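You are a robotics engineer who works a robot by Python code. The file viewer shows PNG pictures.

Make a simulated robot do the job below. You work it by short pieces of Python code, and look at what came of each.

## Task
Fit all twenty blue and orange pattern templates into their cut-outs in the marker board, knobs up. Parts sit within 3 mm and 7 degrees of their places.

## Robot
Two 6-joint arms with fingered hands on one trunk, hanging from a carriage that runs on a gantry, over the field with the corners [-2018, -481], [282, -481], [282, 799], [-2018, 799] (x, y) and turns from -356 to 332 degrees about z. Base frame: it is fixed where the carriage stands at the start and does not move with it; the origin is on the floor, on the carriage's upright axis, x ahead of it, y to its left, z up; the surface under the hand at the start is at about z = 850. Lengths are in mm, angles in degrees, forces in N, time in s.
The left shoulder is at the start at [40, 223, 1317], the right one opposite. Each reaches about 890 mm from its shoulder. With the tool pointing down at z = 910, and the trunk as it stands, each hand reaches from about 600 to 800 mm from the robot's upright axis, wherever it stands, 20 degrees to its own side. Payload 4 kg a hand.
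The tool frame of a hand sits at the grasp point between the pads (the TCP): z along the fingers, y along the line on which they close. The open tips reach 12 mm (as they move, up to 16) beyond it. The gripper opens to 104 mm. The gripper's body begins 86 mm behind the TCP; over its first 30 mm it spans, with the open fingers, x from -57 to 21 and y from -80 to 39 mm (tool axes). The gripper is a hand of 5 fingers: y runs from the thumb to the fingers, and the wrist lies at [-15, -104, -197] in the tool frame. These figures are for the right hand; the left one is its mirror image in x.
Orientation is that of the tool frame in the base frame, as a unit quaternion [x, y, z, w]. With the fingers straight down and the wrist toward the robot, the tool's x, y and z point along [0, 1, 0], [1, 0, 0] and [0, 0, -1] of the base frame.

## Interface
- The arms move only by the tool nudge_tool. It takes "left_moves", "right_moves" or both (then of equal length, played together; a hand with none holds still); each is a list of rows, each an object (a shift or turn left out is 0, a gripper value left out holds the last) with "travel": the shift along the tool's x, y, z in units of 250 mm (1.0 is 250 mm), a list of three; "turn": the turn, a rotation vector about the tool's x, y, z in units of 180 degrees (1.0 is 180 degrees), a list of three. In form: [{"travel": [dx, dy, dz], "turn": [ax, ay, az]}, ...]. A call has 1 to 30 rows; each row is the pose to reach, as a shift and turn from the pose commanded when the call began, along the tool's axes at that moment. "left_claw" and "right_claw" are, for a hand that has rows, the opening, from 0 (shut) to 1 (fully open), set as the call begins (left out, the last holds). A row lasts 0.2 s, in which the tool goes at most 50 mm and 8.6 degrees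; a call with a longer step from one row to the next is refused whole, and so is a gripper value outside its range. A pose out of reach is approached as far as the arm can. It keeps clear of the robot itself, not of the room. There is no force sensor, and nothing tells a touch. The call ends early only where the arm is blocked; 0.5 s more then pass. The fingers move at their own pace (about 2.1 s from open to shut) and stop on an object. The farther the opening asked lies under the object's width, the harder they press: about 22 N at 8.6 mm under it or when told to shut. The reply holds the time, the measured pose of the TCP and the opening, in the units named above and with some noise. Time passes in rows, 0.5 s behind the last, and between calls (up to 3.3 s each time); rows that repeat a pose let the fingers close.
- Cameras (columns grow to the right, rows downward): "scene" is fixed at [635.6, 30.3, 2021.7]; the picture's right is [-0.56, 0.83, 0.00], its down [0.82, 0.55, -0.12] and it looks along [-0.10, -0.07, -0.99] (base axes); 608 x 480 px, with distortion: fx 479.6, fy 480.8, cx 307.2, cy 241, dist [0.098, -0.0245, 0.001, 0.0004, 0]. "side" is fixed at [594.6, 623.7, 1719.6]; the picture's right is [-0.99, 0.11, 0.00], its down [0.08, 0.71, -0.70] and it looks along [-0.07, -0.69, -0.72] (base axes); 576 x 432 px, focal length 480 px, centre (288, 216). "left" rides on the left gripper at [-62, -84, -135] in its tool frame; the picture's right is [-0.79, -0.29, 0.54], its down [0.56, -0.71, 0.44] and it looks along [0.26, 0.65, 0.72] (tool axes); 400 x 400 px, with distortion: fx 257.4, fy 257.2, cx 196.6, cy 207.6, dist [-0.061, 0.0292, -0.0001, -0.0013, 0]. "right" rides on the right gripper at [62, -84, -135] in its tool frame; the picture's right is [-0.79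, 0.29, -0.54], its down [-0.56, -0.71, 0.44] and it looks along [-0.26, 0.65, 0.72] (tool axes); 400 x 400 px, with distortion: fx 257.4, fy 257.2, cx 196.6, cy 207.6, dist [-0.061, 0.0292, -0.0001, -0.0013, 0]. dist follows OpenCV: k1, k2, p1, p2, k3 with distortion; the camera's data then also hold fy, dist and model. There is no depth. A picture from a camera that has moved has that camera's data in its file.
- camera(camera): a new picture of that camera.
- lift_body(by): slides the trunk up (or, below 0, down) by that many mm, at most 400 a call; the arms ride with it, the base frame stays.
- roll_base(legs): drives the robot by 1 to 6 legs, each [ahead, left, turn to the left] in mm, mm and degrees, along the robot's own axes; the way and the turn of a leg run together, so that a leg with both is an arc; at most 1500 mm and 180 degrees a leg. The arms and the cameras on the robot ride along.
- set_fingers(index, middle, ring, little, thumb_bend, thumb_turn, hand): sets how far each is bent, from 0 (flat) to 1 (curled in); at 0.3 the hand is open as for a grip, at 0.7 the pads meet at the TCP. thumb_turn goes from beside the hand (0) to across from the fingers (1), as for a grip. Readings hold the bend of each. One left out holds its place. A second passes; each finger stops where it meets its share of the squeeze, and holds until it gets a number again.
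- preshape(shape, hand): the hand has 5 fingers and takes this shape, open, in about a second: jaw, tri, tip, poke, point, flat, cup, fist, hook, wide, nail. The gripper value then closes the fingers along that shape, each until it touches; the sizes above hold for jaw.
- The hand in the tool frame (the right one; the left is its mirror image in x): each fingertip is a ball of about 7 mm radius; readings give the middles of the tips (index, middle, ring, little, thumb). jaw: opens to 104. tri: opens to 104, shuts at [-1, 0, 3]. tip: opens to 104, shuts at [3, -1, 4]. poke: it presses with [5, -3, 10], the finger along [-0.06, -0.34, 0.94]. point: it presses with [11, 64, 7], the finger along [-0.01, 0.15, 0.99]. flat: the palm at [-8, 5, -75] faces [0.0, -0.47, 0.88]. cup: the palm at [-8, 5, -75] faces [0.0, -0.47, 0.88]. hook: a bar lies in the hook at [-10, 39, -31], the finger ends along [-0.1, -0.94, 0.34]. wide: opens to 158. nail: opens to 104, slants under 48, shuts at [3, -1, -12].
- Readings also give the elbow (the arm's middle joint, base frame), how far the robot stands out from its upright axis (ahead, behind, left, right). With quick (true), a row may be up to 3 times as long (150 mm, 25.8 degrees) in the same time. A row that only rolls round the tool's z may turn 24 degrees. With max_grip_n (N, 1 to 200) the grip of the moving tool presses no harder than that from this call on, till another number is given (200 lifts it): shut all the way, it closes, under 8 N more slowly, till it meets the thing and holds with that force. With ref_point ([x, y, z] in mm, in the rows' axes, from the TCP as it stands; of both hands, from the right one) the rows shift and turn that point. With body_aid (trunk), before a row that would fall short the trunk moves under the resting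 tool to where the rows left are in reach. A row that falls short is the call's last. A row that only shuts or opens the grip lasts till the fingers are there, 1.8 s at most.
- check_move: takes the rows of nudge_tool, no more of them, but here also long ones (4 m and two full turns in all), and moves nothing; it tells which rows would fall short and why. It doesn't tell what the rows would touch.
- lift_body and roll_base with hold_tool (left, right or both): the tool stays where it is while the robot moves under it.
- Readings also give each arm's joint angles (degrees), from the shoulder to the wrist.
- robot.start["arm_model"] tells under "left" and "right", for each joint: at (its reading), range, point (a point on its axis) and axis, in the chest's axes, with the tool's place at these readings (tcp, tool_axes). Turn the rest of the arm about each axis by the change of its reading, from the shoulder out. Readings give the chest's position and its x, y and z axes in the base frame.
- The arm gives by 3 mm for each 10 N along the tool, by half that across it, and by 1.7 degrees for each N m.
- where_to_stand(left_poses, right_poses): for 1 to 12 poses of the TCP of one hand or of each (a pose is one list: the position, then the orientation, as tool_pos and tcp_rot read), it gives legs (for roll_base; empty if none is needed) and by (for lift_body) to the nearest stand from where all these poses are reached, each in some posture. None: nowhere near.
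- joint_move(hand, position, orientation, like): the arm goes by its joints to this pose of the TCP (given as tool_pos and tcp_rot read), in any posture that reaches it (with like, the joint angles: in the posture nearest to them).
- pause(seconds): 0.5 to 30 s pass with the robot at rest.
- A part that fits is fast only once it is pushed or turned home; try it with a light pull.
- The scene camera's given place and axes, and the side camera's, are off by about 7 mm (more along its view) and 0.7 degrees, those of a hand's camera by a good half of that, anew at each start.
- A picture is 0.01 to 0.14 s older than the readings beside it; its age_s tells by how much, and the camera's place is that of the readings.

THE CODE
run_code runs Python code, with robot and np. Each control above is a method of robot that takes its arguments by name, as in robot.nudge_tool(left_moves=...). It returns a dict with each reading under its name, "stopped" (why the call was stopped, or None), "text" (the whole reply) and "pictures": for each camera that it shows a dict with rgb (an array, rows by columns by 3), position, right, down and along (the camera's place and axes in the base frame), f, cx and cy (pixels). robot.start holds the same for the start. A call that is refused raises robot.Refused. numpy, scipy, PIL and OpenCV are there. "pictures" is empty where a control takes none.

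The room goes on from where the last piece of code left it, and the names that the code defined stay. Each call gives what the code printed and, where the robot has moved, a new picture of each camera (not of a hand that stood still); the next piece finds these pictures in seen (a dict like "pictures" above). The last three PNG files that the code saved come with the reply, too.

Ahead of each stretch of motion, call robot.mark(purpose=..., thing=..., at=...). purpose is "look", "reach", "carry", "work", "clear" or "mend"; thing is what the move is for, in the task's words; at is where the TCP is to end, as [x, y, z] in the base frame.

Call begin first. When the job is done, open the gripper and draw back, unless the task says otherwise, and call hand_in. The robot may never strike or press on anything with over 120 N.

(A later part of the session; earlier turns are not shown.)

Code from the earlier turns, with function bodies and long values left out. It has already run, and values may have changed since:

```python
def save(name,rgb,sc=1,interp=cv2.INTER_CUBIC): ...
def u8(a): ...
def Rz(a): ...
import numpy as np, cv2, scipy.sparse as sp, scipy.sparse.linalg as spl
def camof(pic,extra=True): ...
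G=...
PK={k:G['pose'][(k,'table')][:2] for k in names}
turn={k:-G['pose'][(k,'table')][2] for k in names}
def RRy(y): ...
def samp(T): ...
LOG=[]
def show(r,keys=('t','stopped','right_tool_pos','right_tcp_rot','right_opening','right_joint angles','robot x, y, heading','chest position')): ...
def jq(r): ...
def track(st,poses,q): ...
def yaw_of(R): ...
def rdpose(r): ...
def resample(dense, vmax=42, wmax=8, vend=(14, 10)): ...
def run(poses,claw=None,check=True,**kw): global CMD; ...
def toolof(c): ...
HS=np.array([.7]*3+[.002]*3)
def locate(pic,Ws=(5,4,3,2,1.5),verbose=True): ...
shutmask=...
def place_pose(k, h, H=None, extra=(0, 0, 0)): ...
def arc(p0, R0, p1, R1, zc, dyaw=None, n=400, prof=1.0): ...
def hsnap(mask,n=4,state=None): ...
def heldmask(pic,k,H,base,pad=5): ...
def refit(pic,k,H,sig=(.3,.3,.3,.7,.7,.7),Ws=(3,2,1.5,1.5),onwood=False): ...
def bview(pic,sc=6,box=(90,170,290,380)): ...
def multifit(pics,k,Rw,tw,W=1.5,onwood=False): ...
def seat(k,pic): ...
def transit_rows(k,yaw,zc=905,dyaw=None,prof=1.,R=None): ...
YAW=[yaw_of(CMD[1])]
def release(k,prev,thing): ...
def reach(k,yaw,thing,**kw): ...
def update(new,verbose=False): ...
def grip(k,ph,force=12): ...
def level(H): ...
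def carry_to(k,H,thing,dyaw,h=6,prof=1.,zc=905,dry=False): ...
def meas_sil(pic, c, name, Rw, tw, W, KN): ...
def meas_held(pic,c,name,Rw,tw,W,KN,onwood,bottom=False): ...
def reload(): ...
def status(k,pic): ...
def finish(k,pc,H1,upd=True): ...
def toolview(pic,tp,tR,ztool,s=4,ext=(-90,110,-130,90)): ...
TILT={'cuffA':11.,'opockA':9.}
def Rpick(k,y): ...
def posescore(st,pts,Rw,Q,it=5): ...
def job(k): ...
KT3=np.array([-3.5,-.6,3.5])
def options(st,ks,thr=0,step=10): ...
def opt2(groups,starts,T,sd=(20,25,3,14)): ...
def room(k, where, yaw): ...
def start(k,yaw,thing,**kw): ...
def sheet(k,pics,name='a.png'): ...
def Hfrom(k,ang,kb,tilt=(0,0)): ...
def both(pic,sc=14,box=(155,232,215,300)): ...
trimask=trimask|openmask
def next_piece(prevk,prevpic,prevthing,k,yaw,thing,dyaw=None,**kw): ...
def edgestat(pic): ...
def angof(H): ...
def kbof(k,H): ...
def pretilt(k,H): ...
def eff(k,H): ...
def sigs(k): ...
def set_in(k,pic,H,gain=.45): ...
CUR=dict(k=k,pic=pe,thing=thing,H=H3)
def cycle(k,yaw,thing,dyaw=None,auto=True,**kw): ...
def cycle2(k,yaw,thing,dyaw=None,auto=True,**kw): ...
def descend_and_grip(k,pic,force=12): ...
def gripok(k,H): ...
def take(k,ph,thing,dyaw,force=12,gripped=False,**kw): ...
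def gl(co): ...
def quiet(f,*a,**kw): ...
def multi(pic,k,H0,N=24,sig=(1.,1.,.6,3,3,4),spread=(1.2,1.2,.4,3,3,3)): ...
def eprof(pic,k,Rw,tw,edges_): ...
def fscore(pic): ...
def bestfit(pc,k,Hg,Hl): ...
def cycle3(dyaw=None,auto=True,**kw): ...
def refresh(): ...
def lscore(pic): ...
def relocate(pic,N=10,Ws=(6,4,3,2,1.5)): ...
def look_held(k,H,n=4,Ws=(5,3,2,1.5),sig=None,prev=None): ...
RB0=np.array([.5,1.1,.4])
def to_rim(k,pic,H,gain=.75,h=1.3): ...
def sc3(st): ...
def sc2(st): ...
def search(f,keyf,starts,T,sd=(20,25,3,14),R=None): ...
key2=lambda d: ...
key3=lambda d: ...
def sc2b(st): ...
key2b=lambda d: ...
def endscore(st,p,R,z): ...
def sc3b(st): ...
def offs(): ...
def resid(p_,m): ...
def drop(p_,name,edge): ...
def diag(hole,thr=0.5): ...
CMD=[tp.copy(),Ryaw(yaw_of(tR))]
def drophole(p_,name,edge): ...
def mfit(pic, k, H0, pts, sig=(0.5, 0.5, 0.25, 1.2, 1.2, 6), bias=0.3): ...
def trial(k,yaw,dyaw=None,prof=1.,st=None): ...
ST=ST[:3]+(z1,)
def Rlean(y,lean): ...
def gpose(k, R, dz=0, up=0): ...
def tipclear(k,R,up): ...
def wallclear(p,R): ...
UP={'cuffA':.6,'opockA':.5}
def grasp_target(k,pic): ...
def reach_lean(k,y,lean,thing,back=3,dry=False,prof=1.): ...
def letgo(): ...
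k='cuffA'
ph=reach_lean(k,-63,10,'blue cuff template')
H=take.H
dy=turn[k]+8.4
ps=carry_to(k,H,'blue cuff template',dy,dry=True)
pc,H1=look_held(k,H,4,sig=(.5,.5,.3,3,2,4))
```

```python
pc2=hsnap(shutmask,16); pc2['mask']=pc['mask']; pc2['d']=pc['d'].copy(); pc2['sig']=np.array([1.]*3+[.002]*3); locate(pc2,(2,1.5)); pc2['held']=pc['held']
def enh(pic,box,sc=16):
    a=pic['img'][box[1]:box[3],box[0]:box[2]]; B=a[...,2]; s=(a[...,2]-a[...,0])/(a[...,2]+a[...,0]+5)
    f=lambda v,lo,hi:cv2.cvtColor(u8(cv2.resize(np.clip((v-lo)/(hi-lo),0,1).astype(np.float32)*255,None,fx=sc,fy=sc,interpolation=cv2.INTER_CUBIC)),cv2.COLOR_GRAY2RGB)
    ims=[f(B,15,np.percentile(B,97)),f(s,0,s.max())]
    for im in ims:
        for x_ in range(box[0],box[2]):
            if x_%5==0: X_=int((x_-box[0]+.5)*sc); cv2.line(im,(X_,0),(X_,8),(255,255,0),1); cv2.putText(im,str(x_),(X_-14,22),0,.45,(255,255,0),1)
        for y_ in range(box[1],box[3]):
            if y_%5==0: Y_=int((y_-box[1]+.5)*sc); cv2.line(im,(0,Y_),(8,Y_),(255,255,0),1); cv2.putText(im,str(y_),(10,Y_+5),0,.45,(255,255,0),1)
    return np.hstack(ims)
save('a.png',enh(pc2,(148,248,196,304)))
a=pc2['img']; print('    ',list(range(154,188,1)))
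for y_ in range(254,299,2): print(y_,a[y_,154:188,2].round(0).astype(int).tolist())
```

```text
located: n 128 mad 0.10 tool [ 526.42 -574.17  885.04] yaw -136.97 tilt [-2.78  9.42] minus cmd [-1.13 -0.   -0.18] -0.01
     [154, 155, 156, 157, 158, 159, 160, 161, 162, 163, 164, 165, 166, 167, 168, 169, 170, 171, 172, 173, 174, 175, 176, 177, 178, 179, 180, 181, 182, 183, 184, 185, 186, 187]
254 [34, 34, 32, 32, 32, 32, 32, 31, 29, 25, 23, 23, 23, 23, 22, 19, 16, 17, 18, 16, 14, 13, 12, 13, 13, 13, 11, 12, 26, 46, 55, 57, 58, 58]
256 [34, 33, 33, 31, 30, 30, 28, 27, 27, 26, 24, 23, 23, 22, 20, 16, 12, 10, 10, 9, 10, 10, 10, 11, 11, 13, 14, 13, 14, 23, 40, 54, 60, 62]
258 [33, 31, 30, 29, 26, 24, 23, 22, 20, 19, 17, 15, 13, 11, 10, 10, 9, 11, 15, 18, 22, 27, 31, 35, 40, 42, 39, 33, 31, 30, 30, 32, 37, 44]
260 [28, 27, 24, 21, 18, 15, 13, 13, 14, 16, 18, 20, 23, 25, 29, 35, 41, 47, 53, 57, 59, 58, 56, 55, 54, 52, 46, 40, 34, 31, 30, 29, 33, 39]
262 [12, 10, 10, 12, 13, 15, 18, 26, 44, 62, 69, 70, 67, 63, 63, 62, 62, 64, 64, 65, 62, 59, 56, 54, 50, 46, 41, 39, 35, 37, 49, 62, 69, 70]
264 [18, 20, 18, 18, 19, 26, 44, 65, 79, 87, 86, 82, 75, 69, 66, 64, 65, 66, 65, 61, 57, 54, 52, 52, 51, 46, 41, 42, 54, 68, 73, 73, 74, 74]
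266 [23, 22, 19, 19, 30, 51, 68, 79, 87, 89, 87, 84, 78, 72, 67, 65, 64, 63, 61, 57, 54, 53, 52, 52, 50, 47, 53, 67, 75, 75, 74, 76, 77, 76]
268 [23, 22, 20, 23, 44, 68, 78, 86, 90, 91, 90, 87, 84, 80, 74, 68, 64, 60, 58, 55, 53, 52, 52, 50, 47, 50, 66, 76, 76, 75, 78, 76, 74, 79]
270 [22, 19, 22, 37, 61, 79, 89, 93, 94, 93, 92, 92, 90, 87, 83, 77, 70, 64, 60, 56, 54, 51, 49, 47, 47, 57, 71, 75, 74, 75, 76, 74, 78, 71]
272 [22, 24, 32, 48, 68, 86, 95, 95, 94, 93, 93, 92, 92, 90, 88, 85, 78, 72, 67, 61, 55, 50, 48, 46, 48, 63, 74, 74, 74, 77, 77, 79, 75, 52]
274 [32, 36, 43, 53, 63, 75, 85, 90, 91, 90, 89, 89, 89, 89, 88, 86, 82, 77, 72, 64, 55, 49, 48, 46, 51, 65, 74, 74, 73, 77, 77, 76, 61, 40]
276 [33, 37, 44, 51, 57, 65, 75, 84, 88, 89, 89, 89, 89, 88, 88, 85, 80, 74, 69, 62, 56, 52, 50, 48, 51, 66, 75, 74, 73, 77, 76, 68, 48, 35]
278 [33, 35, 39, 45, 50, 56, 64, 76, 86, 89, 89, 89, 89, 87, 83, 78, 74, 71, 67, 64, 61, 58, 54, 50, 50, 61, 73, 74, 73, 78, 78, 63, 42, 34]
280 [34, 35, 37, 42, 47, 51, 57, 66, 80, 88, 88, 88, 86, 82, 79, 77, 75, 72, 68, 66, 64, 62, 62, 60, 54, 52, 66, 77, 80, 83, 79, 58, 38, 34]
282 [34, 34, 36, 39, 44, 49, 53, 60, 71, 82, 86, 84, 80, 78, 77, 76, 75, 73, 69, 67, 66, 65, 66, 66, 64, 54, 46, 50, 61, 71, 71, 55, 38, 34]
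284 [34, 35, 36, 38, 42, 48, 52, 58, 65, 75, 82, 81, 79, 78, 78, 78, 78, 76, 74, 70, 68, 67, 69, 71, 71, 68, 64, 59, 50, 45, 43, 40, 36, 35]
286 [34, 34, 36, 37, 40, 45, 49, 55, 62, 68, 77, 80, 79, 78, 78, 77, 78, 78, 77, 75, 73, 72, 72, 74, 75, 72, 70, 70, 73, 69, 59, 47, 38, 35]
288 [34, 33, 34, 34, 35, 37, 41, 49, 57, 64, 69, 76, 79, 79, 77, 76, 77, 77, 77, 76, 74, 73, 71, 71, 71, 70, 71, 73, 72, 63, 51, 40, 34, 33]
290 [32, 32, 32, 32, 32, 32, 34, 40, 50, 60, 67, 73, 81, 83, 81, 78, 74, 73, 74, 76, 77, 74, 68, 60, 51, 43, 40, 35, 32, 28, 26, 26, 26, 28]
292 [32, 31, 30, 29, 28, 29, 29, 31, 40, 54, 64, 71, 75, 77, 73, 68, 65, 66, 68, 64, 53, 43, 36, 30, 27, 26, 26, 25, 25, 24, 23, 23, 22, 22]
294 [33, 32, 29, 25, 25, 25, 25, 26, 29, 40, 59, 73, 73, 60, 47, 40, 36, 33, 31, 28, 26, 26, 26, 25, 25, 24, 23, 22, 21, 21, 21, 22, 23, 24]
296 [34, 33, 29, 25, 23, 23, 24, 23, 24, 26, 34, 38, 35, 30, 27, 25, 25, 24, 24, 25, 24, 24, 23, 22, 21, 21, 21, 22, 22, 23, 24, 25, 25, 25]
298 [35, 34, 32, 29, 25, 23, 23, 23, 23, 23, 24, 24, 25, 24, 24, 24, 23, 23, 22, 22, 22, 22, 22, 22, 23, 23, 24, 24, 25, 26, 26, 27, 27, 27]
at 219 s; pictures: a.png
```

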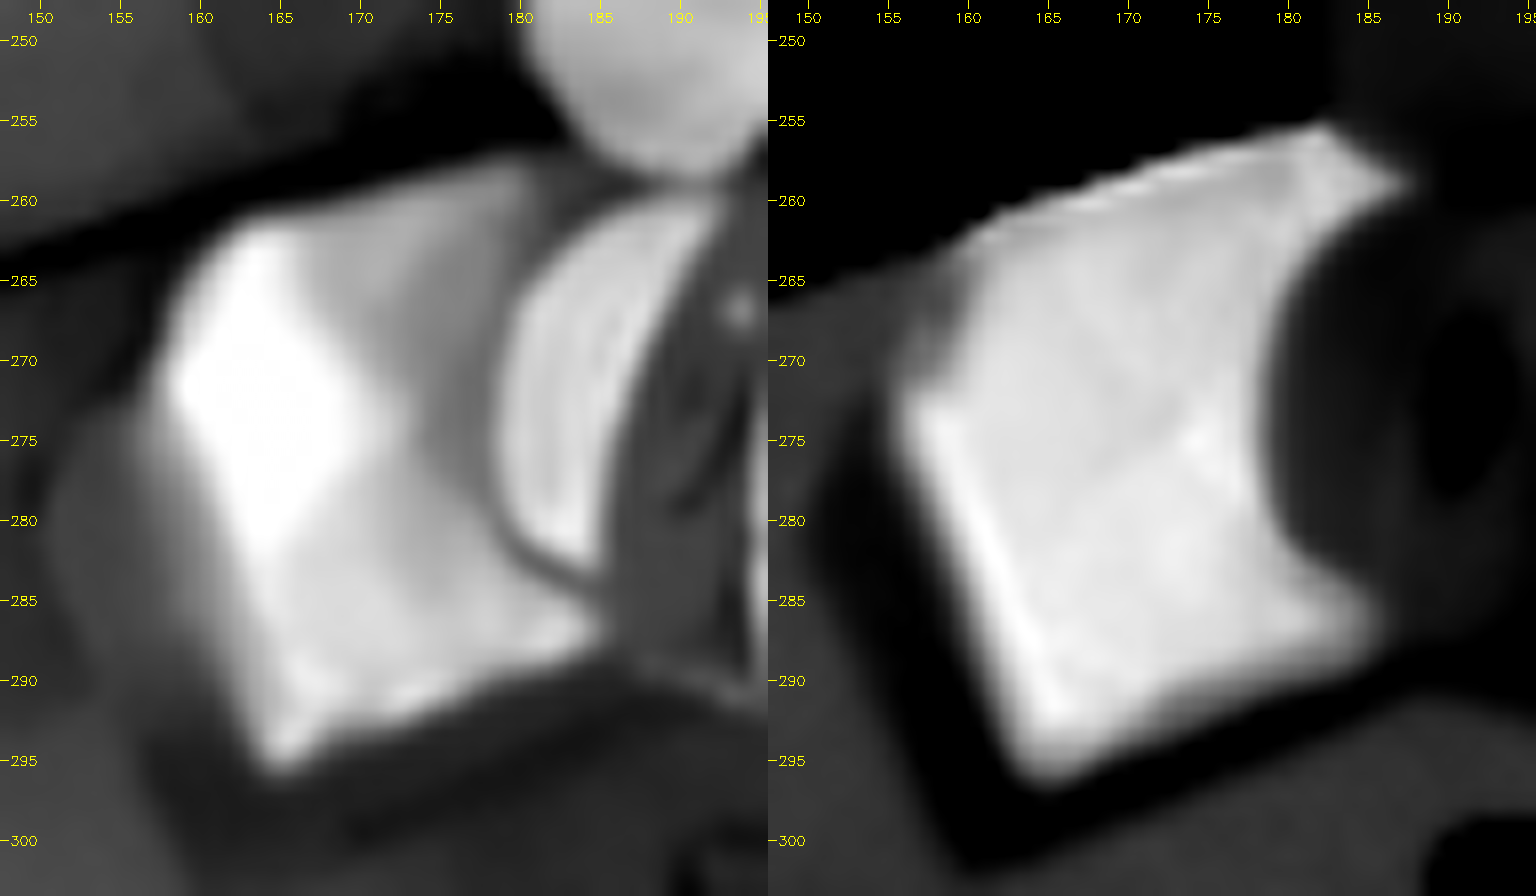

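```python
pts=[(2,5,u_) for u_ in [(164,261.2),(168,260.4),(172,259.2),(176,258.1),(179,257.3)]]+[(5,0,u_) for u_ in [(168,293.8),(172,293.0),(176,291.3),(180,289.6),(183,288.9)]]+[(4,0,u_) for u_ in [(156.3,276),(158.2,282),(160.7,288),(162.5,292)]]+[(4,5,u_) for u_ in [(159.6,276),(161.1,280),(162.3,284),(164.0,288)]]+[(3,0,u_) for u_ in [(159.0,266),(158.2,268),(157.5,270)]]
a0=angof(level(take.H))
for tl,sg in (((8.8,4.5),(.6,.6,.3,3,2,6)),((5,4),(.8,.8,.4,4,3,6))):
    H1=mfit(pc2,k,Hfrom(k,a0,(-4.6,-.8,12.8),tl),pts,sig=sg,bias=.35)
save('a.png',both(pc2,9,(130,235,215,315)))
```

```text
res [ 0.59  0.25  0.29  0.24  0.18 -0.08  0.58  0.4   0.22  0.63 -0.52 -0.08
 -0.19 -0.39 -0.03  0.07  0.45  0.36  0.29  0.17 -0.04] sd [0.16 0.21 0.28 1.62 1.37 0.71]
 knob base in tool [-4.55 -0.69 12.46] tilt in tool [8.55 4.09] turn in tool 134.47
 off [-1.31 -0.31] turn -2.43 worst corner 2.07 underside over floor 10.32..10.53
res [ 0.58  0.23  0.27  0.22  0.15 -0.1   0.56  0.39  0.21  0.61 -0.49 -0.07
 -0.21 -0.42  0.    0.08  0.45  0.35  0.29  0.16 -0.05] sd [0.18 0.23 0.36 1.88 1.65 0.77]
 knob base in tool [-4.5  -0.79 12.25] tilt in tool [8.1  3.69] turn in tool 134.50
 off [-1.21 -0.29] turn -2.39 worst corner 1.96 underside over floor 10.45..10.83
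at 219 s; pictures: a.png
```

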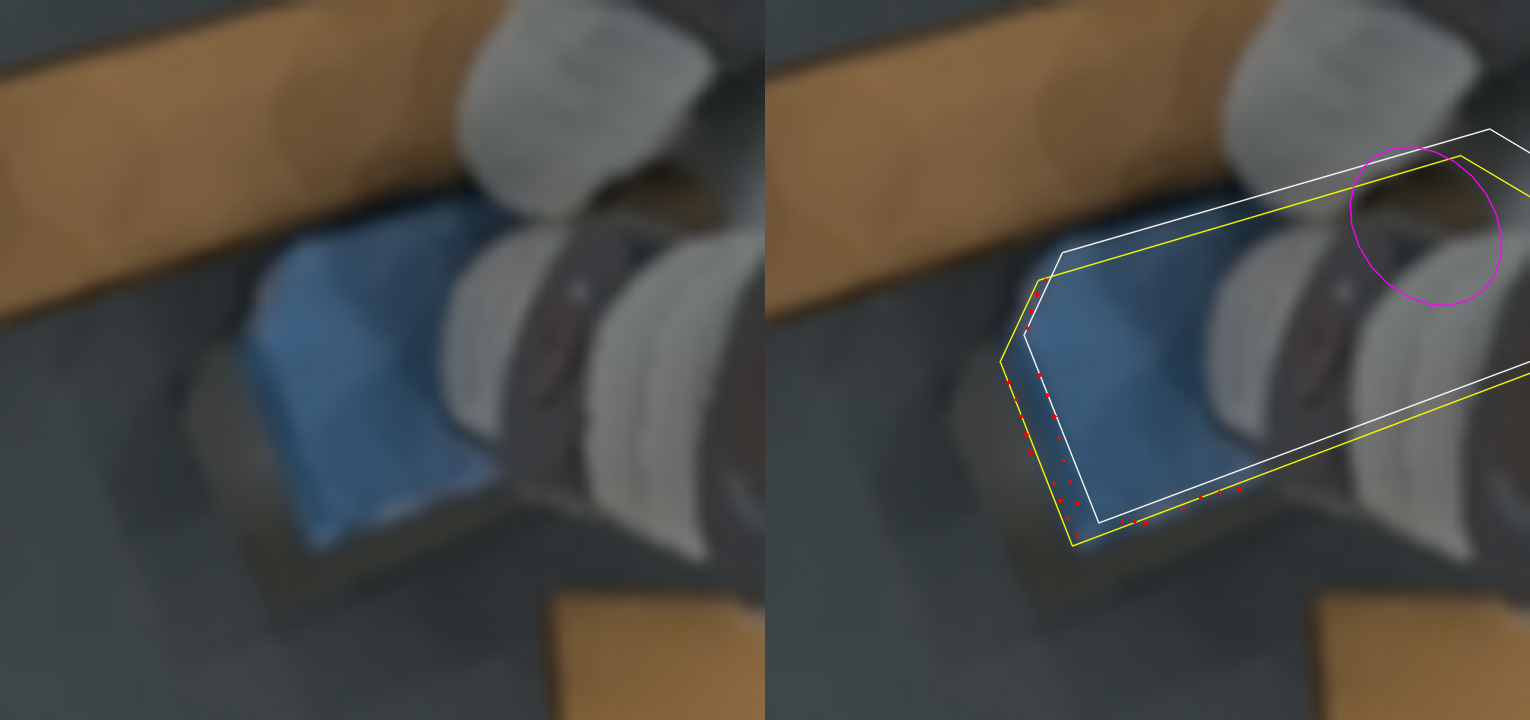

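```python
H1=Hfrom(k,134.5,(-4.55,-.72,12.55),(8.4,4.0)); b_,R_=place_pose(k,-.3,H1); print(track(ST,[(b_,R_)],jq(LOG[-1])))
pe,H=set_in(k,pc2,H1,gain=.5); CUR.update(pic=pe,H=H); edgestat(pe); save('a.png',both(pe,9,(130,235,215,315)))
```

```text
(array([15.66648068]), array([[-25.34854542,  61.56571688,  51.33296136,  41.84078034,
        -70.9312547 , 137.50046753]]))
t 220.0 rows 4 tcp [ 528.6 -572.5  874.8] yaw -134.6 err [0.3 1.5 0.3] [-0.16  0.18  0.15] open 3.9 stopped None
 located: n 116 mad 0.14 tool [ 528.09 -573.57  874.97] yaw -134.75 tilt [-3.03  8.75] minus cmd [-0.21  0.4   0.49] 0.04
 piece cuffA n 29 mad 0.15 moved [-0.23  0.13  0.05] [0.46 0.21 1.22] sd [0.31 0.35 0.37] [1.41 1.91 0.89]
 knob base in tool [-4.87 -0.68 12.46] tilt in tool [8.83 4.15] turn in tool 135.98
 off [0.02 0.63] turn 1.26 worst corner 1.19 underside over floor 0.14..0.55
   {2: [0.0, (0, 7, 0.1), (1, 6, 0.02)], 3: [0.3, (0, 1, 0.32)], 4: [0.8, (0, 8, 0.14)], 5: [0.3, (0, 7, -0.0)]}
at 220 s; pictures: scene, right, side, a.png
```

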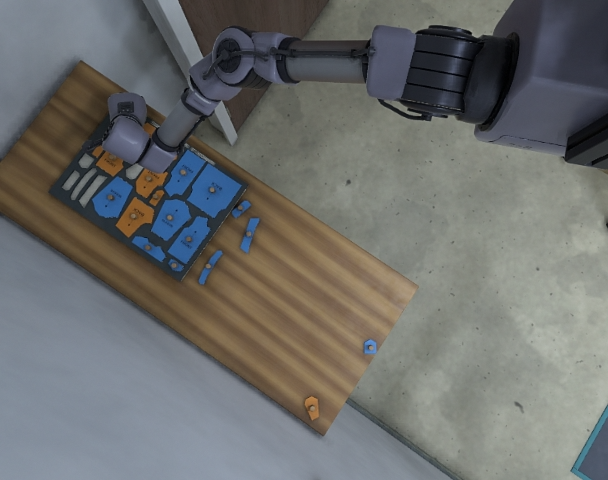

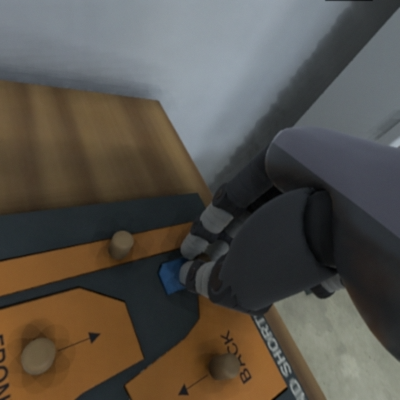

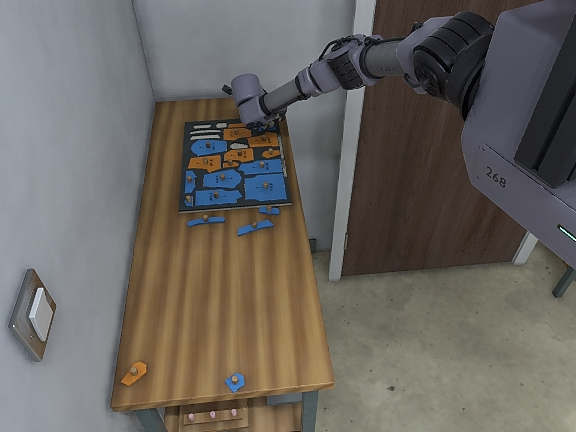

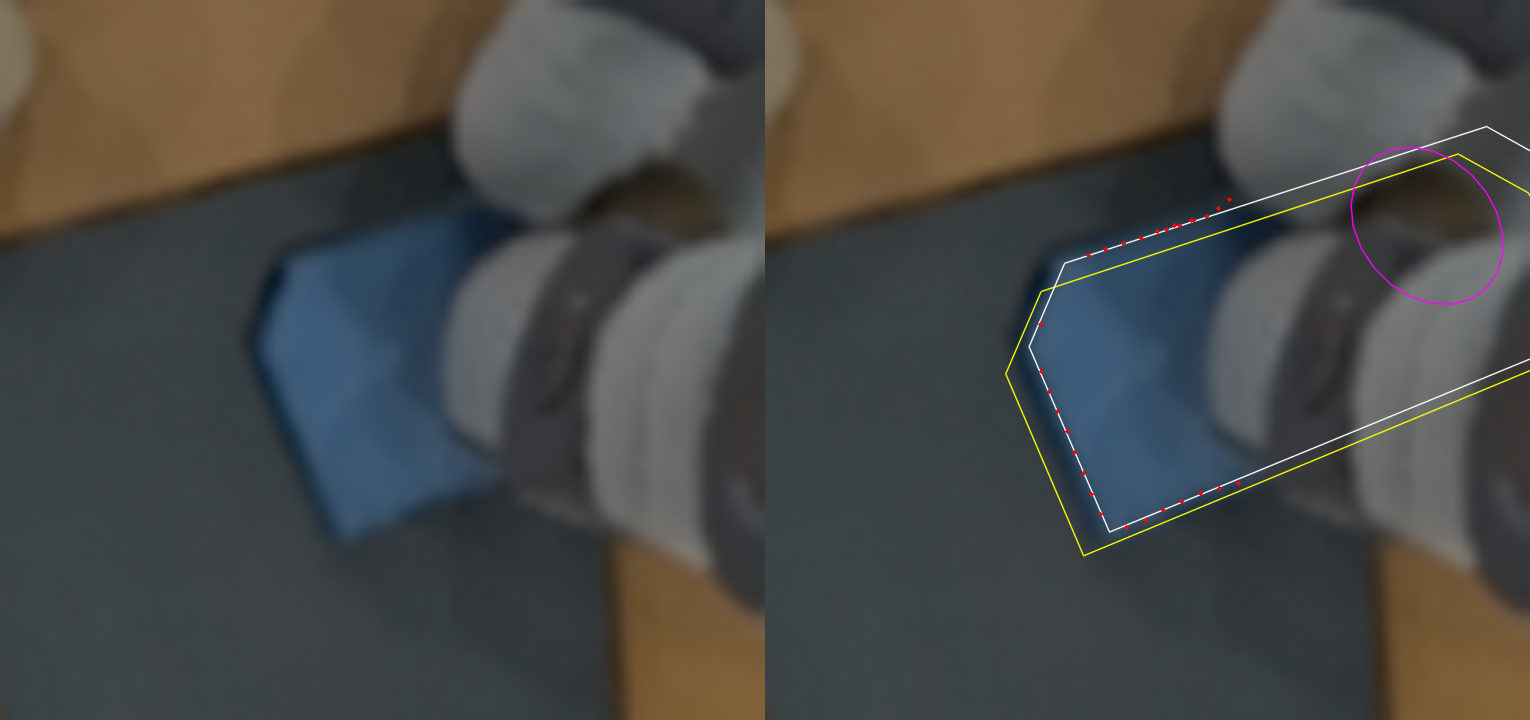

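```python
TILT['opockA']=8.
turn0=dict(turn)
for kk in('stand','collar','pocket','cuffB'): turn[kk]=turn0[kk]+4
def sc2(st):
    oo=options(st,['stand','collar','pocket','cuffB'],-8); b=lambda kk:max([a[:3] for a in oo[kk]],default=(-15,0,0))
    op=min((round(endscore(st,G['cen']['opock1'],Rz(turn['opockA']+d)@Rlean(-63,8),870.8)[0],1),d) for d in(0,10))
    return dict(opock=op,stand=b('stand'),collar=b('collar'),pocket=b('pocket'),cuffB=b('cuffB'))
Ra=search(sc2,key2,[(135,10,28,1375),(120,30,27,1375),(100,20,28,1375),(110,0,30,1375)],50,sd=(14,16,2,0))
Rb=search(sc2,key2,[(141,18,28,1420),(128,11,30,1420),(125,0,30,1427)],50,sd=(12,15,2,10))
turn.update(turn0)
```

```text
44
(108, 14, 24, 1375) {'opock': (10.1, 10), 'stand': (22.3, -40, -39.3), 'collar': (24.8, -30, -41.8), 'pocket': (6.7, 120, -90.1), 'cuffB': (4.1, 150, -11.0)}
(100, 20, 28, 1375) {'opock': (4.3, 10), 'stand': (21.2, -50, -49.3), 'collar': (20.7, -50, -61.8), 'pocket': (10.8, 110, -100.1), 'cuffB': (4.2, 160, -1.0)}
(120, 32, 24, 1375) {'opock': (6.7, 10), 'stand': (21.9, -40, -39.3), 'collar': (24.2, -40, -51.8), 'pocket': (4.2, 120, -90.1), 'cuffB': (7.6, 150, -11.0)}
(106, 18, 28, 1375) {'opock': (4.6, 0), 'stand': (22.3, -50, -49.3), 'collar': (20.7, -50, -61.8), 'pocket': (4.5, 100, -110.1), 'cuffB': (5.0, 160, -1.0)}
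36
(116, -11, 30, 1418) {'opock': (6.8, 0), 'stand': (21.5, -50, -49.3), 'collar': (23.6, -30, -41.8), 'pocket': (9.2, 120, -90.1), 'cuffB': (6.8, 160, -1.0)}
(98, -4, 31, 1400) {'opock': (5.0, 0), 'stand': (21.0, -50, -49.3), 'collar': (23.5, -40, -51.8), 'pocket': (14.6, 110, -100.1), 'cuffB': (7.0, 160, -1.0)}
(146, 6, 27, 1432) {'opock': (7.2, 10), 'stand': (21.0, -50, -49.3), 'collar': (21.3, -30, -41.8), 'pocket': (5.9, 130, -80.1), 'cuffB': (5.7, 160, -1.0)}
(144, 25, 26, 1412) {'opock': (5.1, 10), 'stand': (21.3, -50, -49.3), 'collar': (23.0, -40, -51.8), 'pocket': (4.5, 130, -80.1), 'cuffB': (5.6, 160, -1.0)}
at 220 s; pictures: none, as the robot has not moved
```

```python
oo=options((116,-11,30,1418),['pocket','cuffB'],0)
for kk in oo: print(kk,[(a[:3],a[3].round(0).tolist(),a[4].round(0).tolist()) for a in oo[kk]])
seed={kk:max(oo[kk],key=lambda a:a[0] if a[1]>100 else -9)[3] for kk in oo}
def fine(st,kk,ys,t0,ds=(0,8)):
    Y=np.repeat(ys,len(ds)).astype(float); T=t0+np.tile(ds,len(ys)); Q=np.tile(seed[kk],(len(Y),1)); best=np.full(len(Y),99.); p0=np.r_[PK[kk],864.8]; p1=np.r_[G['cen'][G['hole'][kk]],870.8]
    for s in np.r_[-1,np.linspace(0,1,13),2]:
        f=np.clip(s,0,1); R=RRy(Y+T*f); v,Q=posescore(st,p0+(p1-p0)*f+[0,0,36 if 0<=s<=1 else 0]-R@KT3,R,Q,8 if s<0 else 4); best=np.minimum(best,v)
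    b=best.reshape(len(ys),-1).min(1); j=int(np.argmax(b)); return round(float(b[j]),1),int(ys[j])
def sc2f(st):
    R=np.array([Rz(turn['opockA']+d)@Rlean(-63,8) for d in(0,10,0,10)]); P=np.array([np.r_[G['cen']['opock1'],870.8+dz] for dz in(0,0,36,36)])-R@KT3
    v,Q=posescore(st,P,R,np.tile([-16,63,40,132,-71,-104.],(4,1)),14)
    return dict(opock=(round(float(v.min()),1),Q[1].round(0).tolist()),pocket=fine(st,'pocket',np.arange(100,137,4),turn['pocket']-360),cuffB=fine(st,'cuffB',np.arange(138,171,4),turn['cuffB']))
key2f=lambda d:min(a[0] for a in d.values())+.1*sum(a[0] for a in d.values())
Ra=search(sc2f,key2f,[(108,14,24,1375),(120,32,24,1375),(100,20,28,1375)],45,sd=(10,12,1.6,0))
Rb=search(sc2f,key2f,[(116,-11,30,1418),(98,-4,31,1400),(141,18,28,1420),(108,14,24,1390)],45,sd=(10,12,1.6,9))
```

```text
pocket [((3.8, 100, -114.1), [31.0, -11.0, 56.0, 25.0, -73.0, -70.0], [2.0, 49.0, 43.0, 22.0, -77.0, 118.0]), ((8.5, 110, -104.1), [36.0, -10.0, 49.0, 28.0, -76.0, -80.0], [-7.0, 51.0, 52.0, 23.0, -74.0, 116.0]), ((9.2, 120, -94.1), [42.0, -9.0, 38.0, 31.0, -78.0, -90.0], [-14.0, 53.0, 58.0, 24.0, -68.0, 113.0])]
cuffB [((4.2, 160, -5.0), [-8.0, 36.0, 96.0, 67.0, -108.0, -122.0], [-16.0, 61.0, 46.0, 97.0, -23.0, -24.0])]
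134
(101, 12, 22, 1375) {'opock': (8.8, [7.0, 60.0, 38.0, 106.0, -82.0, -98.0]), 'pocket': (5.6, 120), 'cuffB': (5.6, 142)}
(121, 33, 22, 1375) {'opock': (6.6, [7.0, 61.0, 33.0, 107.0, -84.0, -103.0]), 'pocket': (6.1, 132), 'cuffB': (5.4, 146)}
(118, 33, 22, 1375) {'opock': (5.3, [10.0, 61.0, 31.0, 105.0, -85.0, -104.0]), 'pocket': (7.2, 132), 'cuffB': (6.2, 146)}
(114, 24, 21, 1375) {'opock': (8.1, [8.0, 60.0, 36.0, 105.0, -84.0, -100.0]), 'pocket': (5.2, 128), 'cuffB': (6.1, 142)}
113
(117, 15, 26, 1397) {'opock': (6.2, [-1.0, 62.0, 32.0, 115.0, -80.0, -105.0]), 'pocket': (9.2, 124), 'cuffB': (6.2, 154)}
(114, 14, 25, 1394) {'opock': (6.8, [1.0, 61.0, 34.0, 112.0, -81.0, -104.0]), 'pocket': (8.9, 124), 'cuffB': (5.9, 150)}
(117, 10, 25, 1402) {'opock': (7.0, [1.0, 60.0, 34.0, 113.0, -80.0, -104.0]), 'pocket': (7.0, 124), 'cuffB': (5.9, 150)}
(98, 10, 24, 1384) {'opock': (6.0, [8.0, 60.0, 32.0, 106.0, -83.0, -102.0]), 'pocket': (7.9, 116), 'cuffB': (5.8, 146)}
at 220 s; pictures: none, as the robot has not moved
```

```python
k='opockA'
for prof in (1,1.3,1.6): ps,g,R,Q=reach_lean(k,-63,8.5,'orange pocket template',dry=True,prof=prof)
```

```text
margins [19, 19, 7, -99, -99, 10, 18, 17, 12, 10, 9, 9, 10, 12, 15, 17, 20, 18, 14, 11, 10, 9, 10, 9] wall [52.8, 37.4, 22.8, 12.8, 11.5, 8.5] [4.1 1.  3.3 4.1 2.1 2.7]
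margins [19, 21, 14, 9, 9, 12, 17, 12, 8, 6, 5, 5, 7, 9, 12, 15, 18, 19, 14, 11, 10, 9, 10, 9] wall [48.3, 38.2, 23.2, 12.9, 11.5, 8.5] [4.1 1.  3.3 4.1 2.1 2.7]
margins [19, 22, 15, 11, 10, 12, 16, 10, 5, 3, 2, 3, 4, 7, 9, 12, 16, 19, 15, 12, 10, 9, 10, 9] wall [43.9, 38.3, 23.5, 12.9, 11.5, 8.5] [4.1 1.  3.3 4.1 2.1 2.7]
at 220 s; pictures: none, as the robot has not moved
```

```python
def bow(dense,b,early=True):
    P=np.array([p for p,R in dense]); d=(P[-1]-P[0])[:2]; s=np.clip((P[:,:2]-P[0,:2])@d/(d@d),0,1); n=np.array([d[1],-d[0]])/np.linalg.norm(d); n*=np.sign(n@((P[0,:2]+P[-1,:2])/2-np.array(ST[:2])))
    w=6.75*s*(1-s)**2 if early is True else (6.75*s*s*(1-s) if early is False else 4*s*(1-s))
    return [(p+np.r_[n*b*wi,0],R) for (p,R),wi in zip(dense,w)]
def reach_lean(k,y,lean,thing,back=3,dry=False,prof=1.,b=0):
    R=Rlean(y,lean); g=gpose(k,R,0,UP[k]); ps=resample(bow(arc(*CMD,g+[-back,0,24],R,905,y-YAW[0],prof=prof),b),vend=(8,7)); sc,Q=track(ST,ps+[(g,R)],jq(LOG[-1]))
    print('margins',sc.round(0).astype(int).tolist(),'wall',[round(float(wallclear(*p)),1) for p in ps[-5:]+[(g,R)]],tipclear(k,R,UP[k]))
    if dry: return ps,g,R,Q[-1]
    assert sc.min()>3
    robot.mark(purpose='reach',thing=thing,at=[float(a) for a in g]); run(ps); YAW[0]=y
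    pic=hsnap(trimask); locate(pic); pic['sig']=HS; return pic
for b in (30,50,70): ps,g,R,Q=reach_lean(k,-63,8.5,'orange pocket template',dry=True,b=b,prof=1.1)
```

```text
margins [19, 23, 20, 19, 20, 23, 20, 16, 12, 10, 10, 10, 11, 13, 15, 17, 20, 20, 14, 11, 10, 9, 10, 9] wall [48.7, 36.7, 22.8, 12.9, 11.5, 8.5] [4.1 1.  3.3 4.1 2.1 2.7]
margins [19, 22, 24, 25, 26, 25, 21, 17, 14, 12, 11, 11, 12, 14, 15, 18, 20, 21, 15, 12, 10, 9, 10, 9] wall [47.3, 36.9, 22.6, 12.9, 11.5, 8.5] [4.1 1.  3.3 4.1 2.1 2.7]
margins [19, 21, 22, 24, 25, 25, 21, 18, 16, 14, 13, 13, 14, 15, 16, 18, 20, 22, 16, 12, 10, 9, 10, 9] wall [45.5, 36.2, 22.5, 12.9, 11.5, 8.5] [4.1 1.  3.3 4.1 2.1 2.7]
at 220 s; pictures: none, as the robot has not moved
```

```python
letgo()
k='opockA'; ph=reach_lean(k,-63,8.5,'orange pocket template',b=40,prof=1.1); CUR.update(k=k,thing='orange pocket template',ph=ph); print(lscore(ph), wallclear(*toolof(camof(ph)))); save('a.png',bview(ph,7,(100,190,280,350)))
```

```text
t 221.5 rows 1 tcp [ 530.  -573.2  873.9] yaw -134.6 err [ 1.7  0.8 -0.6] [0.05 0.09 0.16] open 25.5 stopped None
 located: n 104 mad 0.16 tool [ 528.55 -573.24  873.95] yaw -134.70 tilt [-3.07  8.74] minus cmd [ 0.25  0.73 -0.53] 0.09
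 piece cuffA n 31 mad 0.11 moved [ 0.52 -0.29 -0.21] [-0.22 -0.01  0.57] sd [0.47 0.4  0.82] [1.39 0.9  0.98]
 off [0.54 0.29] turn 1.83 worst corner 1.28 underside over floor -0.24..-0.17
margins [19, 22, 22, 22, 23, 25, 20, 16, 13, 11, 10, 11, 11, 13, 15, 17, 20, 20, 15, 11, 10, 9, 10, 9] wall [47.8, 36.4, 22.7, 12.9, 11.5, 8.5] [4.1 1.  3.3 4.1 2.1 2.7]
t 226.5 rows 23 tcp [835.5 177.  895. ] yaw -63.1 err [-0.9 -0.1  1.7] [-0.    0.13  0.13] open 25.4 stopped None
 located: n 43 mad 0.18 tool [836.54 177.12 893.48] yaw -63.21 tilt [-8.43  0.04] minus cmd [0.1  0.05 0.17] 0.04
(33.42990994621772, 43) 11.379101853118073
at 227 s; pictures: scene, right, side, a.png
```

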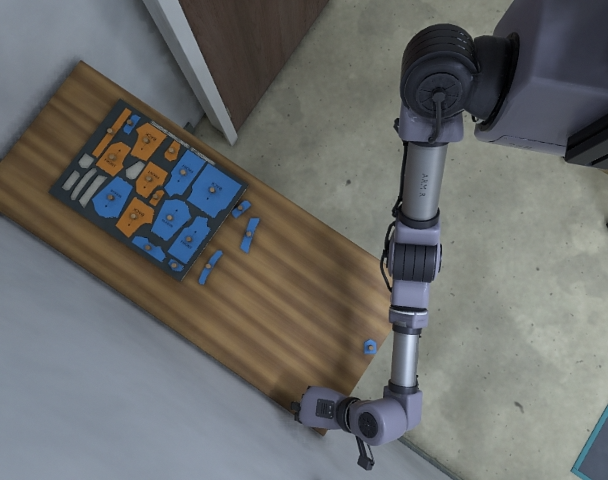

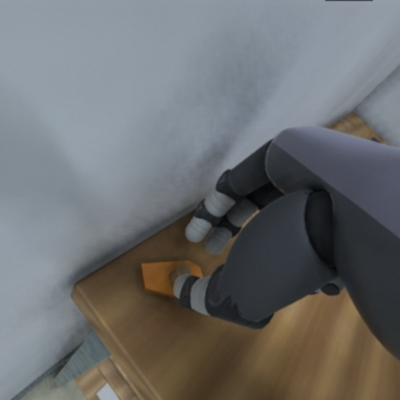

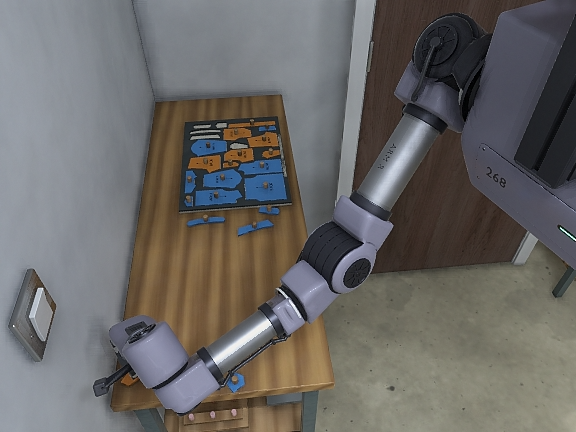

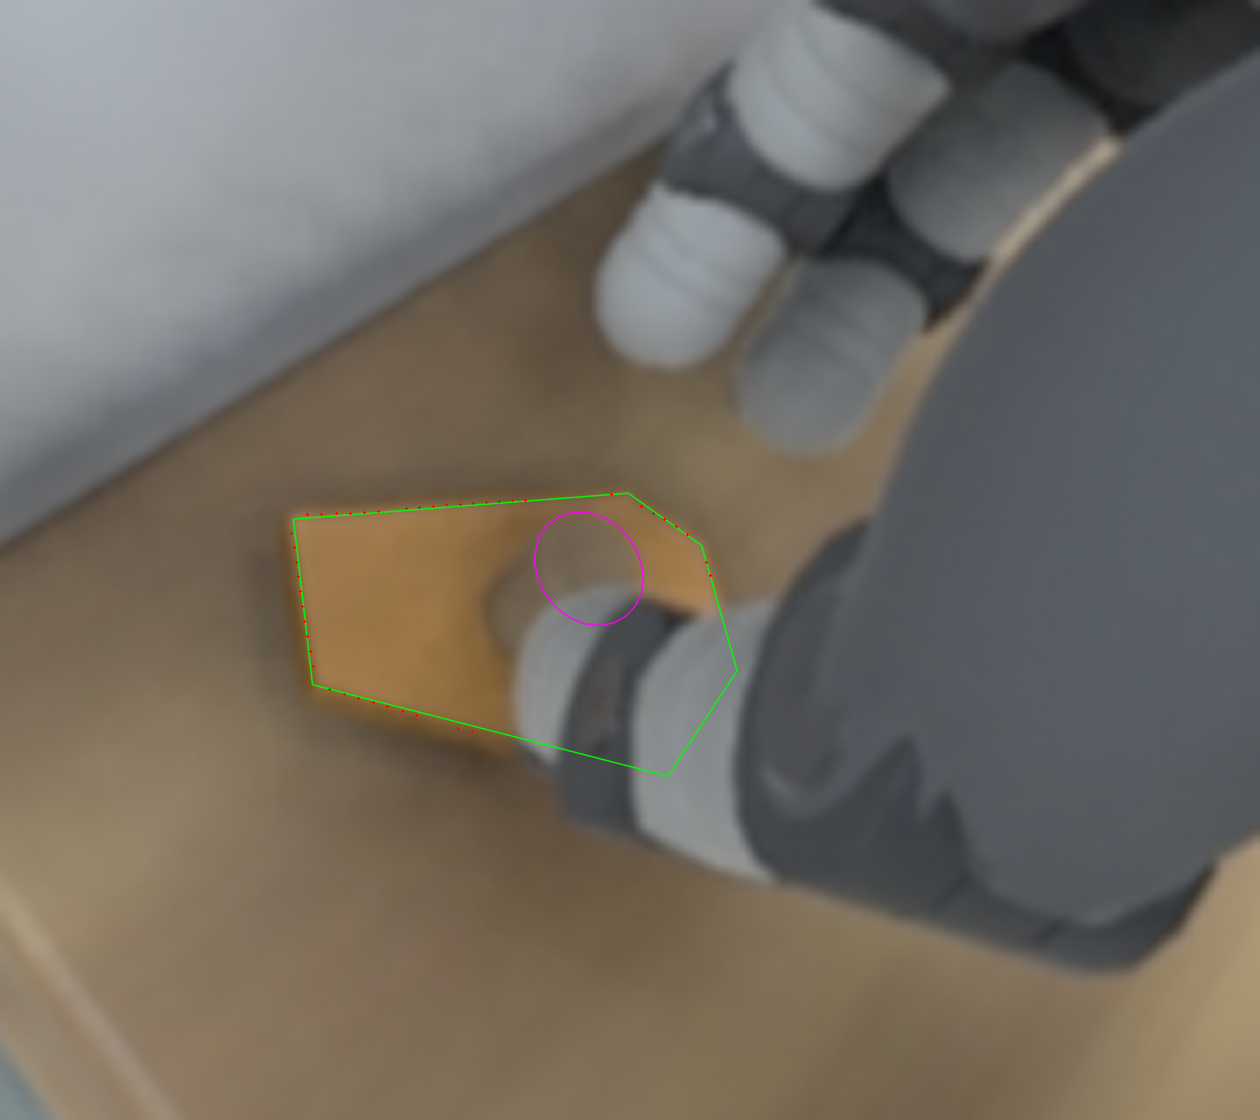

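```python
update([ph]); print(toolof(camof(ph))[0]-CMD[0]); take.pg,take.H=grip(k,ph,12); print(gripok(k,take.H)); save('a.png',both(take.pg,9,(130,235,215,315)))
```

```text
[ 0.10121181 -0.04801874  0.09301996]
t 227.5 rows 3 tcp [838.7 177.5 868.1] yaw -63.1 err [-0.7  0.4 -1.1] [-0.    0.13  0.13] open 25.4 stopped None
t 229.2 rows 2 tcp [839.7 178.5 870.3] yaw -63.1 err [0.3 1.4 1.1] [-0.    0.13  0.13] open 4.4 stopped None
[[5.5, 7.1, 3.1], [-9.7, 7.5, 3.4], [0.9, -10.7, 3.2]]
 located: n 1 mad 0.00 tool [839.38 177.11 869.24] yaw -63.26 tilt [-8.47 -0.  ] minus cmd [0. 0. 0.] 0.00
 piece opockA n 22 mad 0.14 moved [0.86 0.11 0.  ] [ 0.12 -0.01 -3.28] sd [0.28 0.33 0.25] [0.69 0.7  1.09]
 knob base in tool [-3.58 -0.5  12.97] tilt in tool [7.48 3.94] turn in tool -59.96
True
at 229 s; pictures: scene, right, side, a.png
```

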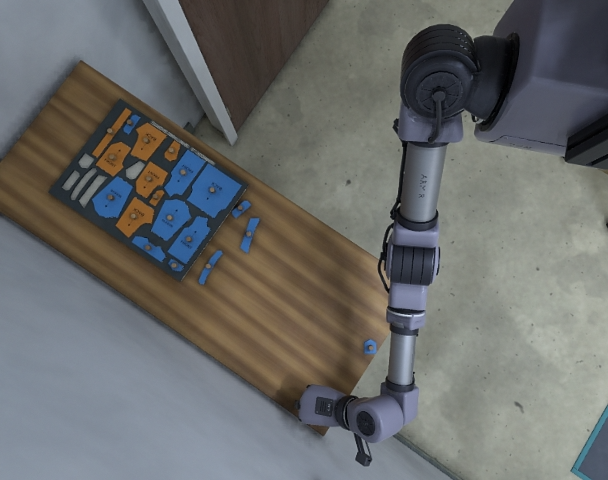

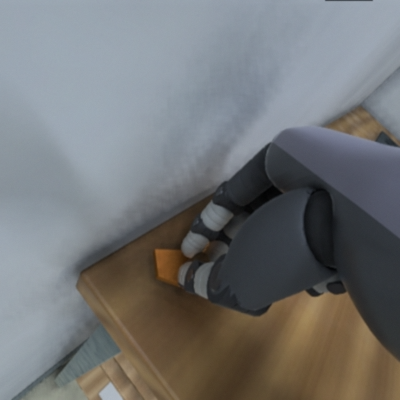

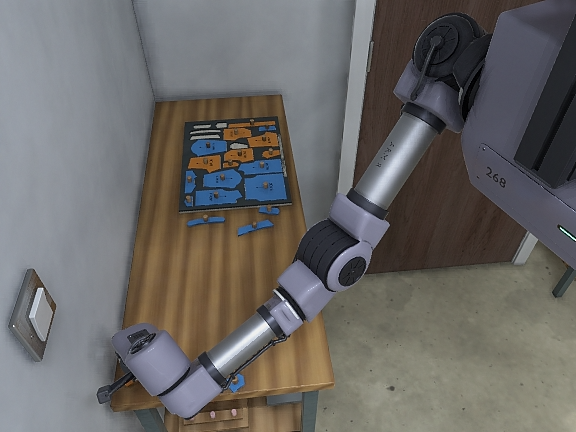

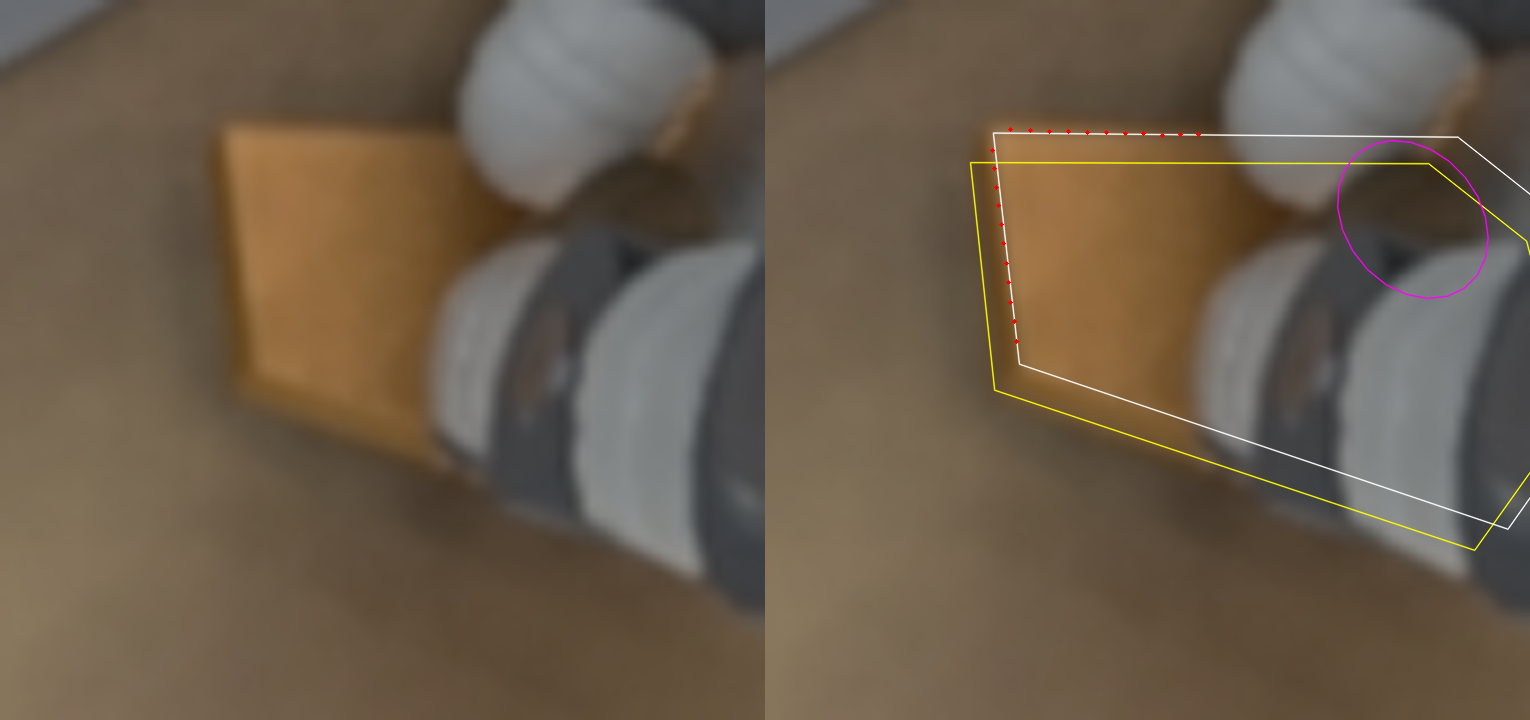

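```python
H=take.H; pp,pR=place_pose(k,G['hd']+6,H); print(pp,yaw_of(pR))
S2=np.array([112,22.]); D=S2-[157.5,196.8]; M1=np.r_[pp[:2]-D,905]
dy=(yaw_of(pR)-YAW[0])%360
for prof,b in ((1,0),(1,30),(.8,0),(1.3,0),(1,-30)):
    ps=resample(bow(arc(*CMD,M1,pR,905,dy,prof=prof),b,None),vend=(5,12)); sc,Q=track(ST,ps,jq(LOG[-1])); print(prof,b,len(ps),sc.round(0).astype(int).tolist(),Q[-1].round(0),[round(float(wallclear(*p)),1) for p in ps[:4]])
print(track((112,22,22.3,1374.9),[(pp,pR),(pp-[0,0,11],pR)],Q[-1]))
```

```text
[ 613.84706962 -497.70349347  885.18227674] 59.98336158765131
1 0 19 [10, 10, 9, 13, 18, 27, 34, 40, 40, 38, 27, 15, 2, -99, -99, -54, -68, -78, -84] [-108.  110.   52.   56.   72.   34.] [8.6, 10.2, 17.6, 25.9]
1 30 19 [10, 10, 11, 16, 23, 30, 36, 38, 39, 38, 29, 19, 10, 8, 19, 25, 21, 18, 16] [-14.  70.  51. 128. -71. -92.] [8.6, 8.7, 10.0, 12.7]
0.8 0 19 [10, 10, 9, 12, 17, 24, 31, 38, 41, 40, 33, 23, 13, 6, 16, 26, 23, 18, 16] [-14.  70.  51. 128. -71. -92.] [8.6, 10.2, 15.8, 22.1]
1.3 0 19 [10, 10, 10, 15, 22, 31, 39, 41, 39, 32, 20, 5, -10, -26, -41, -56, -68, -78, -84] [-108.  110.   52.   56.   72.   34.] [8.6, 11.5, 22.9, 34.3]
1 -30 19 [10, 9, 7, 9, 14, 23, 32, 39, 36, 34, 26, 11, -6, -23, -35, -51, -66, -77, -84] [-108.  110.   52.   56.   72.   34.] [8.6, 11.6, 25.2, 39.2]
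(array([-87.99186664, -90.14448051]), array([[-117.67193118,  114.6404442 ,   46.69168328,   65.52700397,
          75.99186664,   33.48447505],
       [-123.31050303,  117.09365618,   43.03727058,   70.75656915,
          78.14448051,   33.91559667]]))
at 229 s; pictures: none, as the robot has not moved
```

```python
cand=[]
for prof in (1,.85,.7):
    for b in (20,40,60):
        ps=resample(bow(arc(*CMD,M1,pR,905,dy,prof=prof),b,False),vend=(5,12)); sc,Q=track(ST,ps,jq(LOG[-1])); wl=min(wallclear(*p) for p in ps[1:])
        print(prof,b,len(ps),sc.round(0).astype(int).tolist(),'wall %.1f'%wl,'max joint step',np.abs(np.diff(Q,axis=0)).max().round(0)); cand.append((prof,b,ps,Q))
print(track((112,22,22.3,1374.9),[(pp,pR),(pp-[0,0,11],pR)],Q[-1]))
```

```text
1 20 19 [10, 10, 9, 13, 19, 28, 35, 39, 41, 38, 28, 17, 8, 7, 18, 25, 21, 18, 16] wall 10.1 max joint step 45.0
1 40 19 [10, 10, 10, 14, 20, 29, 36, 38, 39, 38, 29, 20, 14, 15, 24, 24, 20, 17, 16] wall 10.1 max joint step 31.0
1 60 19 [10, 10, 10, 14, 21, 29, 36, 37, 38, 37, 30, 23, 20, 22, 26, 22, 19, 17, 16] wall 10.1 max joint step 25.0
0.85 20 19 [10, 10, 9, 12, 18, 26, 33, 39, 40, 41, 33, 24, 15, 12, 20, 26, 21, 18, 16] wall 10.0 max joint step 32.0
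0.85 40 19 [10, 10, 9, 13, 19, 27, 34, 38, 39, 39, 33, 25, 20, 20, 28, 24, 20, 17, 16] wall 10.2 max joint step 25.0
0.85 60 19 [10, 10, 9, 13, 20, 28, 35, 37, 38, 38, 33, 27, 24, 27, 26, 21, 18, 16, 16] wall 10.2 max joint step 23.0
0.7 20 20 [10, 10, 9, 11, 15, 22, 29, 35, 39, 40, 39, 32, 25, 20, 21, 29, 25, 20, 17, 16] wall 9.6 max joint step 26.0
0.7 40 20 [10, 10, 9, 11, 16, 23, 30, 36, 38, 39, 39, 33, 27, 25, 29, 27, 22, 19, 17, 16] wall 9.8 max joint step 23.0
0.7 60 20 [10, 10, 9, 12, 17, 24, 31, 36, 37, 38, 37, 33, 30, 30, 28, 23, 19, 17, 16, 16] wall 9.8 max joint step 20.0
(array([12.900309  , 11.01482449]), array([[ -6.6599658 ,  65.77968888,  45.800618  , 120.49756795,
        -73.96063108, -93.2334641 ],
       [ -2.61068385,  63.46086587,  42.02964898, 116.62535732,
        -75.69421521, -94.65341382]]))
at 229 s; pictures: none, as the robot has not moved
```

```python
ps=[c_[2] for c_ in cand if c_[:2]==(.85,60)][0]
robot.mark(purpose='carry',thing='orange pocket template',at=[float(a) for a in pp-[0,0,G['hd']+6]])
r=run(ps); YAW[0]=yaw_of(pR); print(np.array(r['right_fingertips'])[[0,1,4]].tolist()); before=dict(LOG[-1])
f_=np.array(r['right_fingertips']); assert f_[1,1]-f_[4,1]>14.5
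r=robot.roll_base(legs=[[-108.4,-144.5,0]]); show(r); assert not r['stopped'], r['text']
p_,R_=rdpose(r); CMD=[p_-RB0,R_]; ST=(r['chest position'][0],r['chest position'][1],r['robot x, y, heading'][2],r['chest position'][2])
pc=hsnap(shutmask,8); pc['mask']=heldmask(pc,k,H,shutmask,6); relocate(pc,5,(8,6,4,3,2,1.5))
H1=refit(pc,k,H,(.5,.5,.3,2,2,4),(5,3,2,1.5,1.5)); edgestat(pc); save('a.png',both(pc,9,(130,235,215,315))); save('b.png',bview(pc,3.6,(0,0,400,400)))
```

```text
t 233.5 rows 19 tcp [ 657.6 -321.7  905.1] yaw 60.2 err [-1.7  1.2  0.1] [ 0.07 -0.19  0.22] open 2.4 stopped None
[[6.3, 4.6, 3.4], [-9.7, 7.5, 3.4], [-0.1, -10.6, 2.9]]
{'t': 235.3, 'stopped': None, 'right_tool_pos': [610.2, -498.9, 904.6], 'right_tcp_rot': [0.256, 0.964, 0.051, -0.054], 'right_opening': 2.4, 'right_joint angles': [-14.5, 70.6, 0.0, 51.6, 128.6, -70.6, -92.2], 'robot x, y, heading': [112.3, 18.8, 22.0], 'chest position': [112.4, 20.5, 1374.6]}
[610.3 822. ] [ 1.47 -0.77 -0.11] [-0.07 -0.08  0.1 ]
[610.2 822. ] [ 1.47 -0.77 -0.11] [-0.07 -0.08  0.1 ]
[610.1 822. ] [ 1.47 -0.77 -0.11] [-0.07 -0.08  0.1 ]
[610.1 822. ] [ 1.47 -0.78 -0.11] [-0.07 -0.08  0.1 ]
[609.3 821. ] [ 1.47 -0.77 -0.11] [-0.07 -0.08  0.1 ]
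 located: n 822 mad 0.25 tool [ 610.61 -499.83  905.16] yaw 59.93 tilt [ 4.59 -7.21] minus cmd [0.91 0.17 0.96] -0.06
 piece opockA n 20 mad 0.49 moved [-0.14 -0.3  -0.06] [-0.21 -0.3  -2.03] sd [0.25 0.41 0.29] [1.89 1.77 1.62]
 knob base in tool [-3.67 -0.84 13.  ] tilt in tool [7.84 3.98] turn in tool -61.94
 off [-3.32 -2.46] turn -2.08 worst corner 4.91 underside over floor 30.01..30.26
   {0: [3.6, (0, 9, -0.12), (1, 5, -1.03)], 5: [2.9, (0, 1, -0.25), (1, 5, 0.41)]}
at 235 s; pictures: scene, right, left, side, a.png, b.png
```

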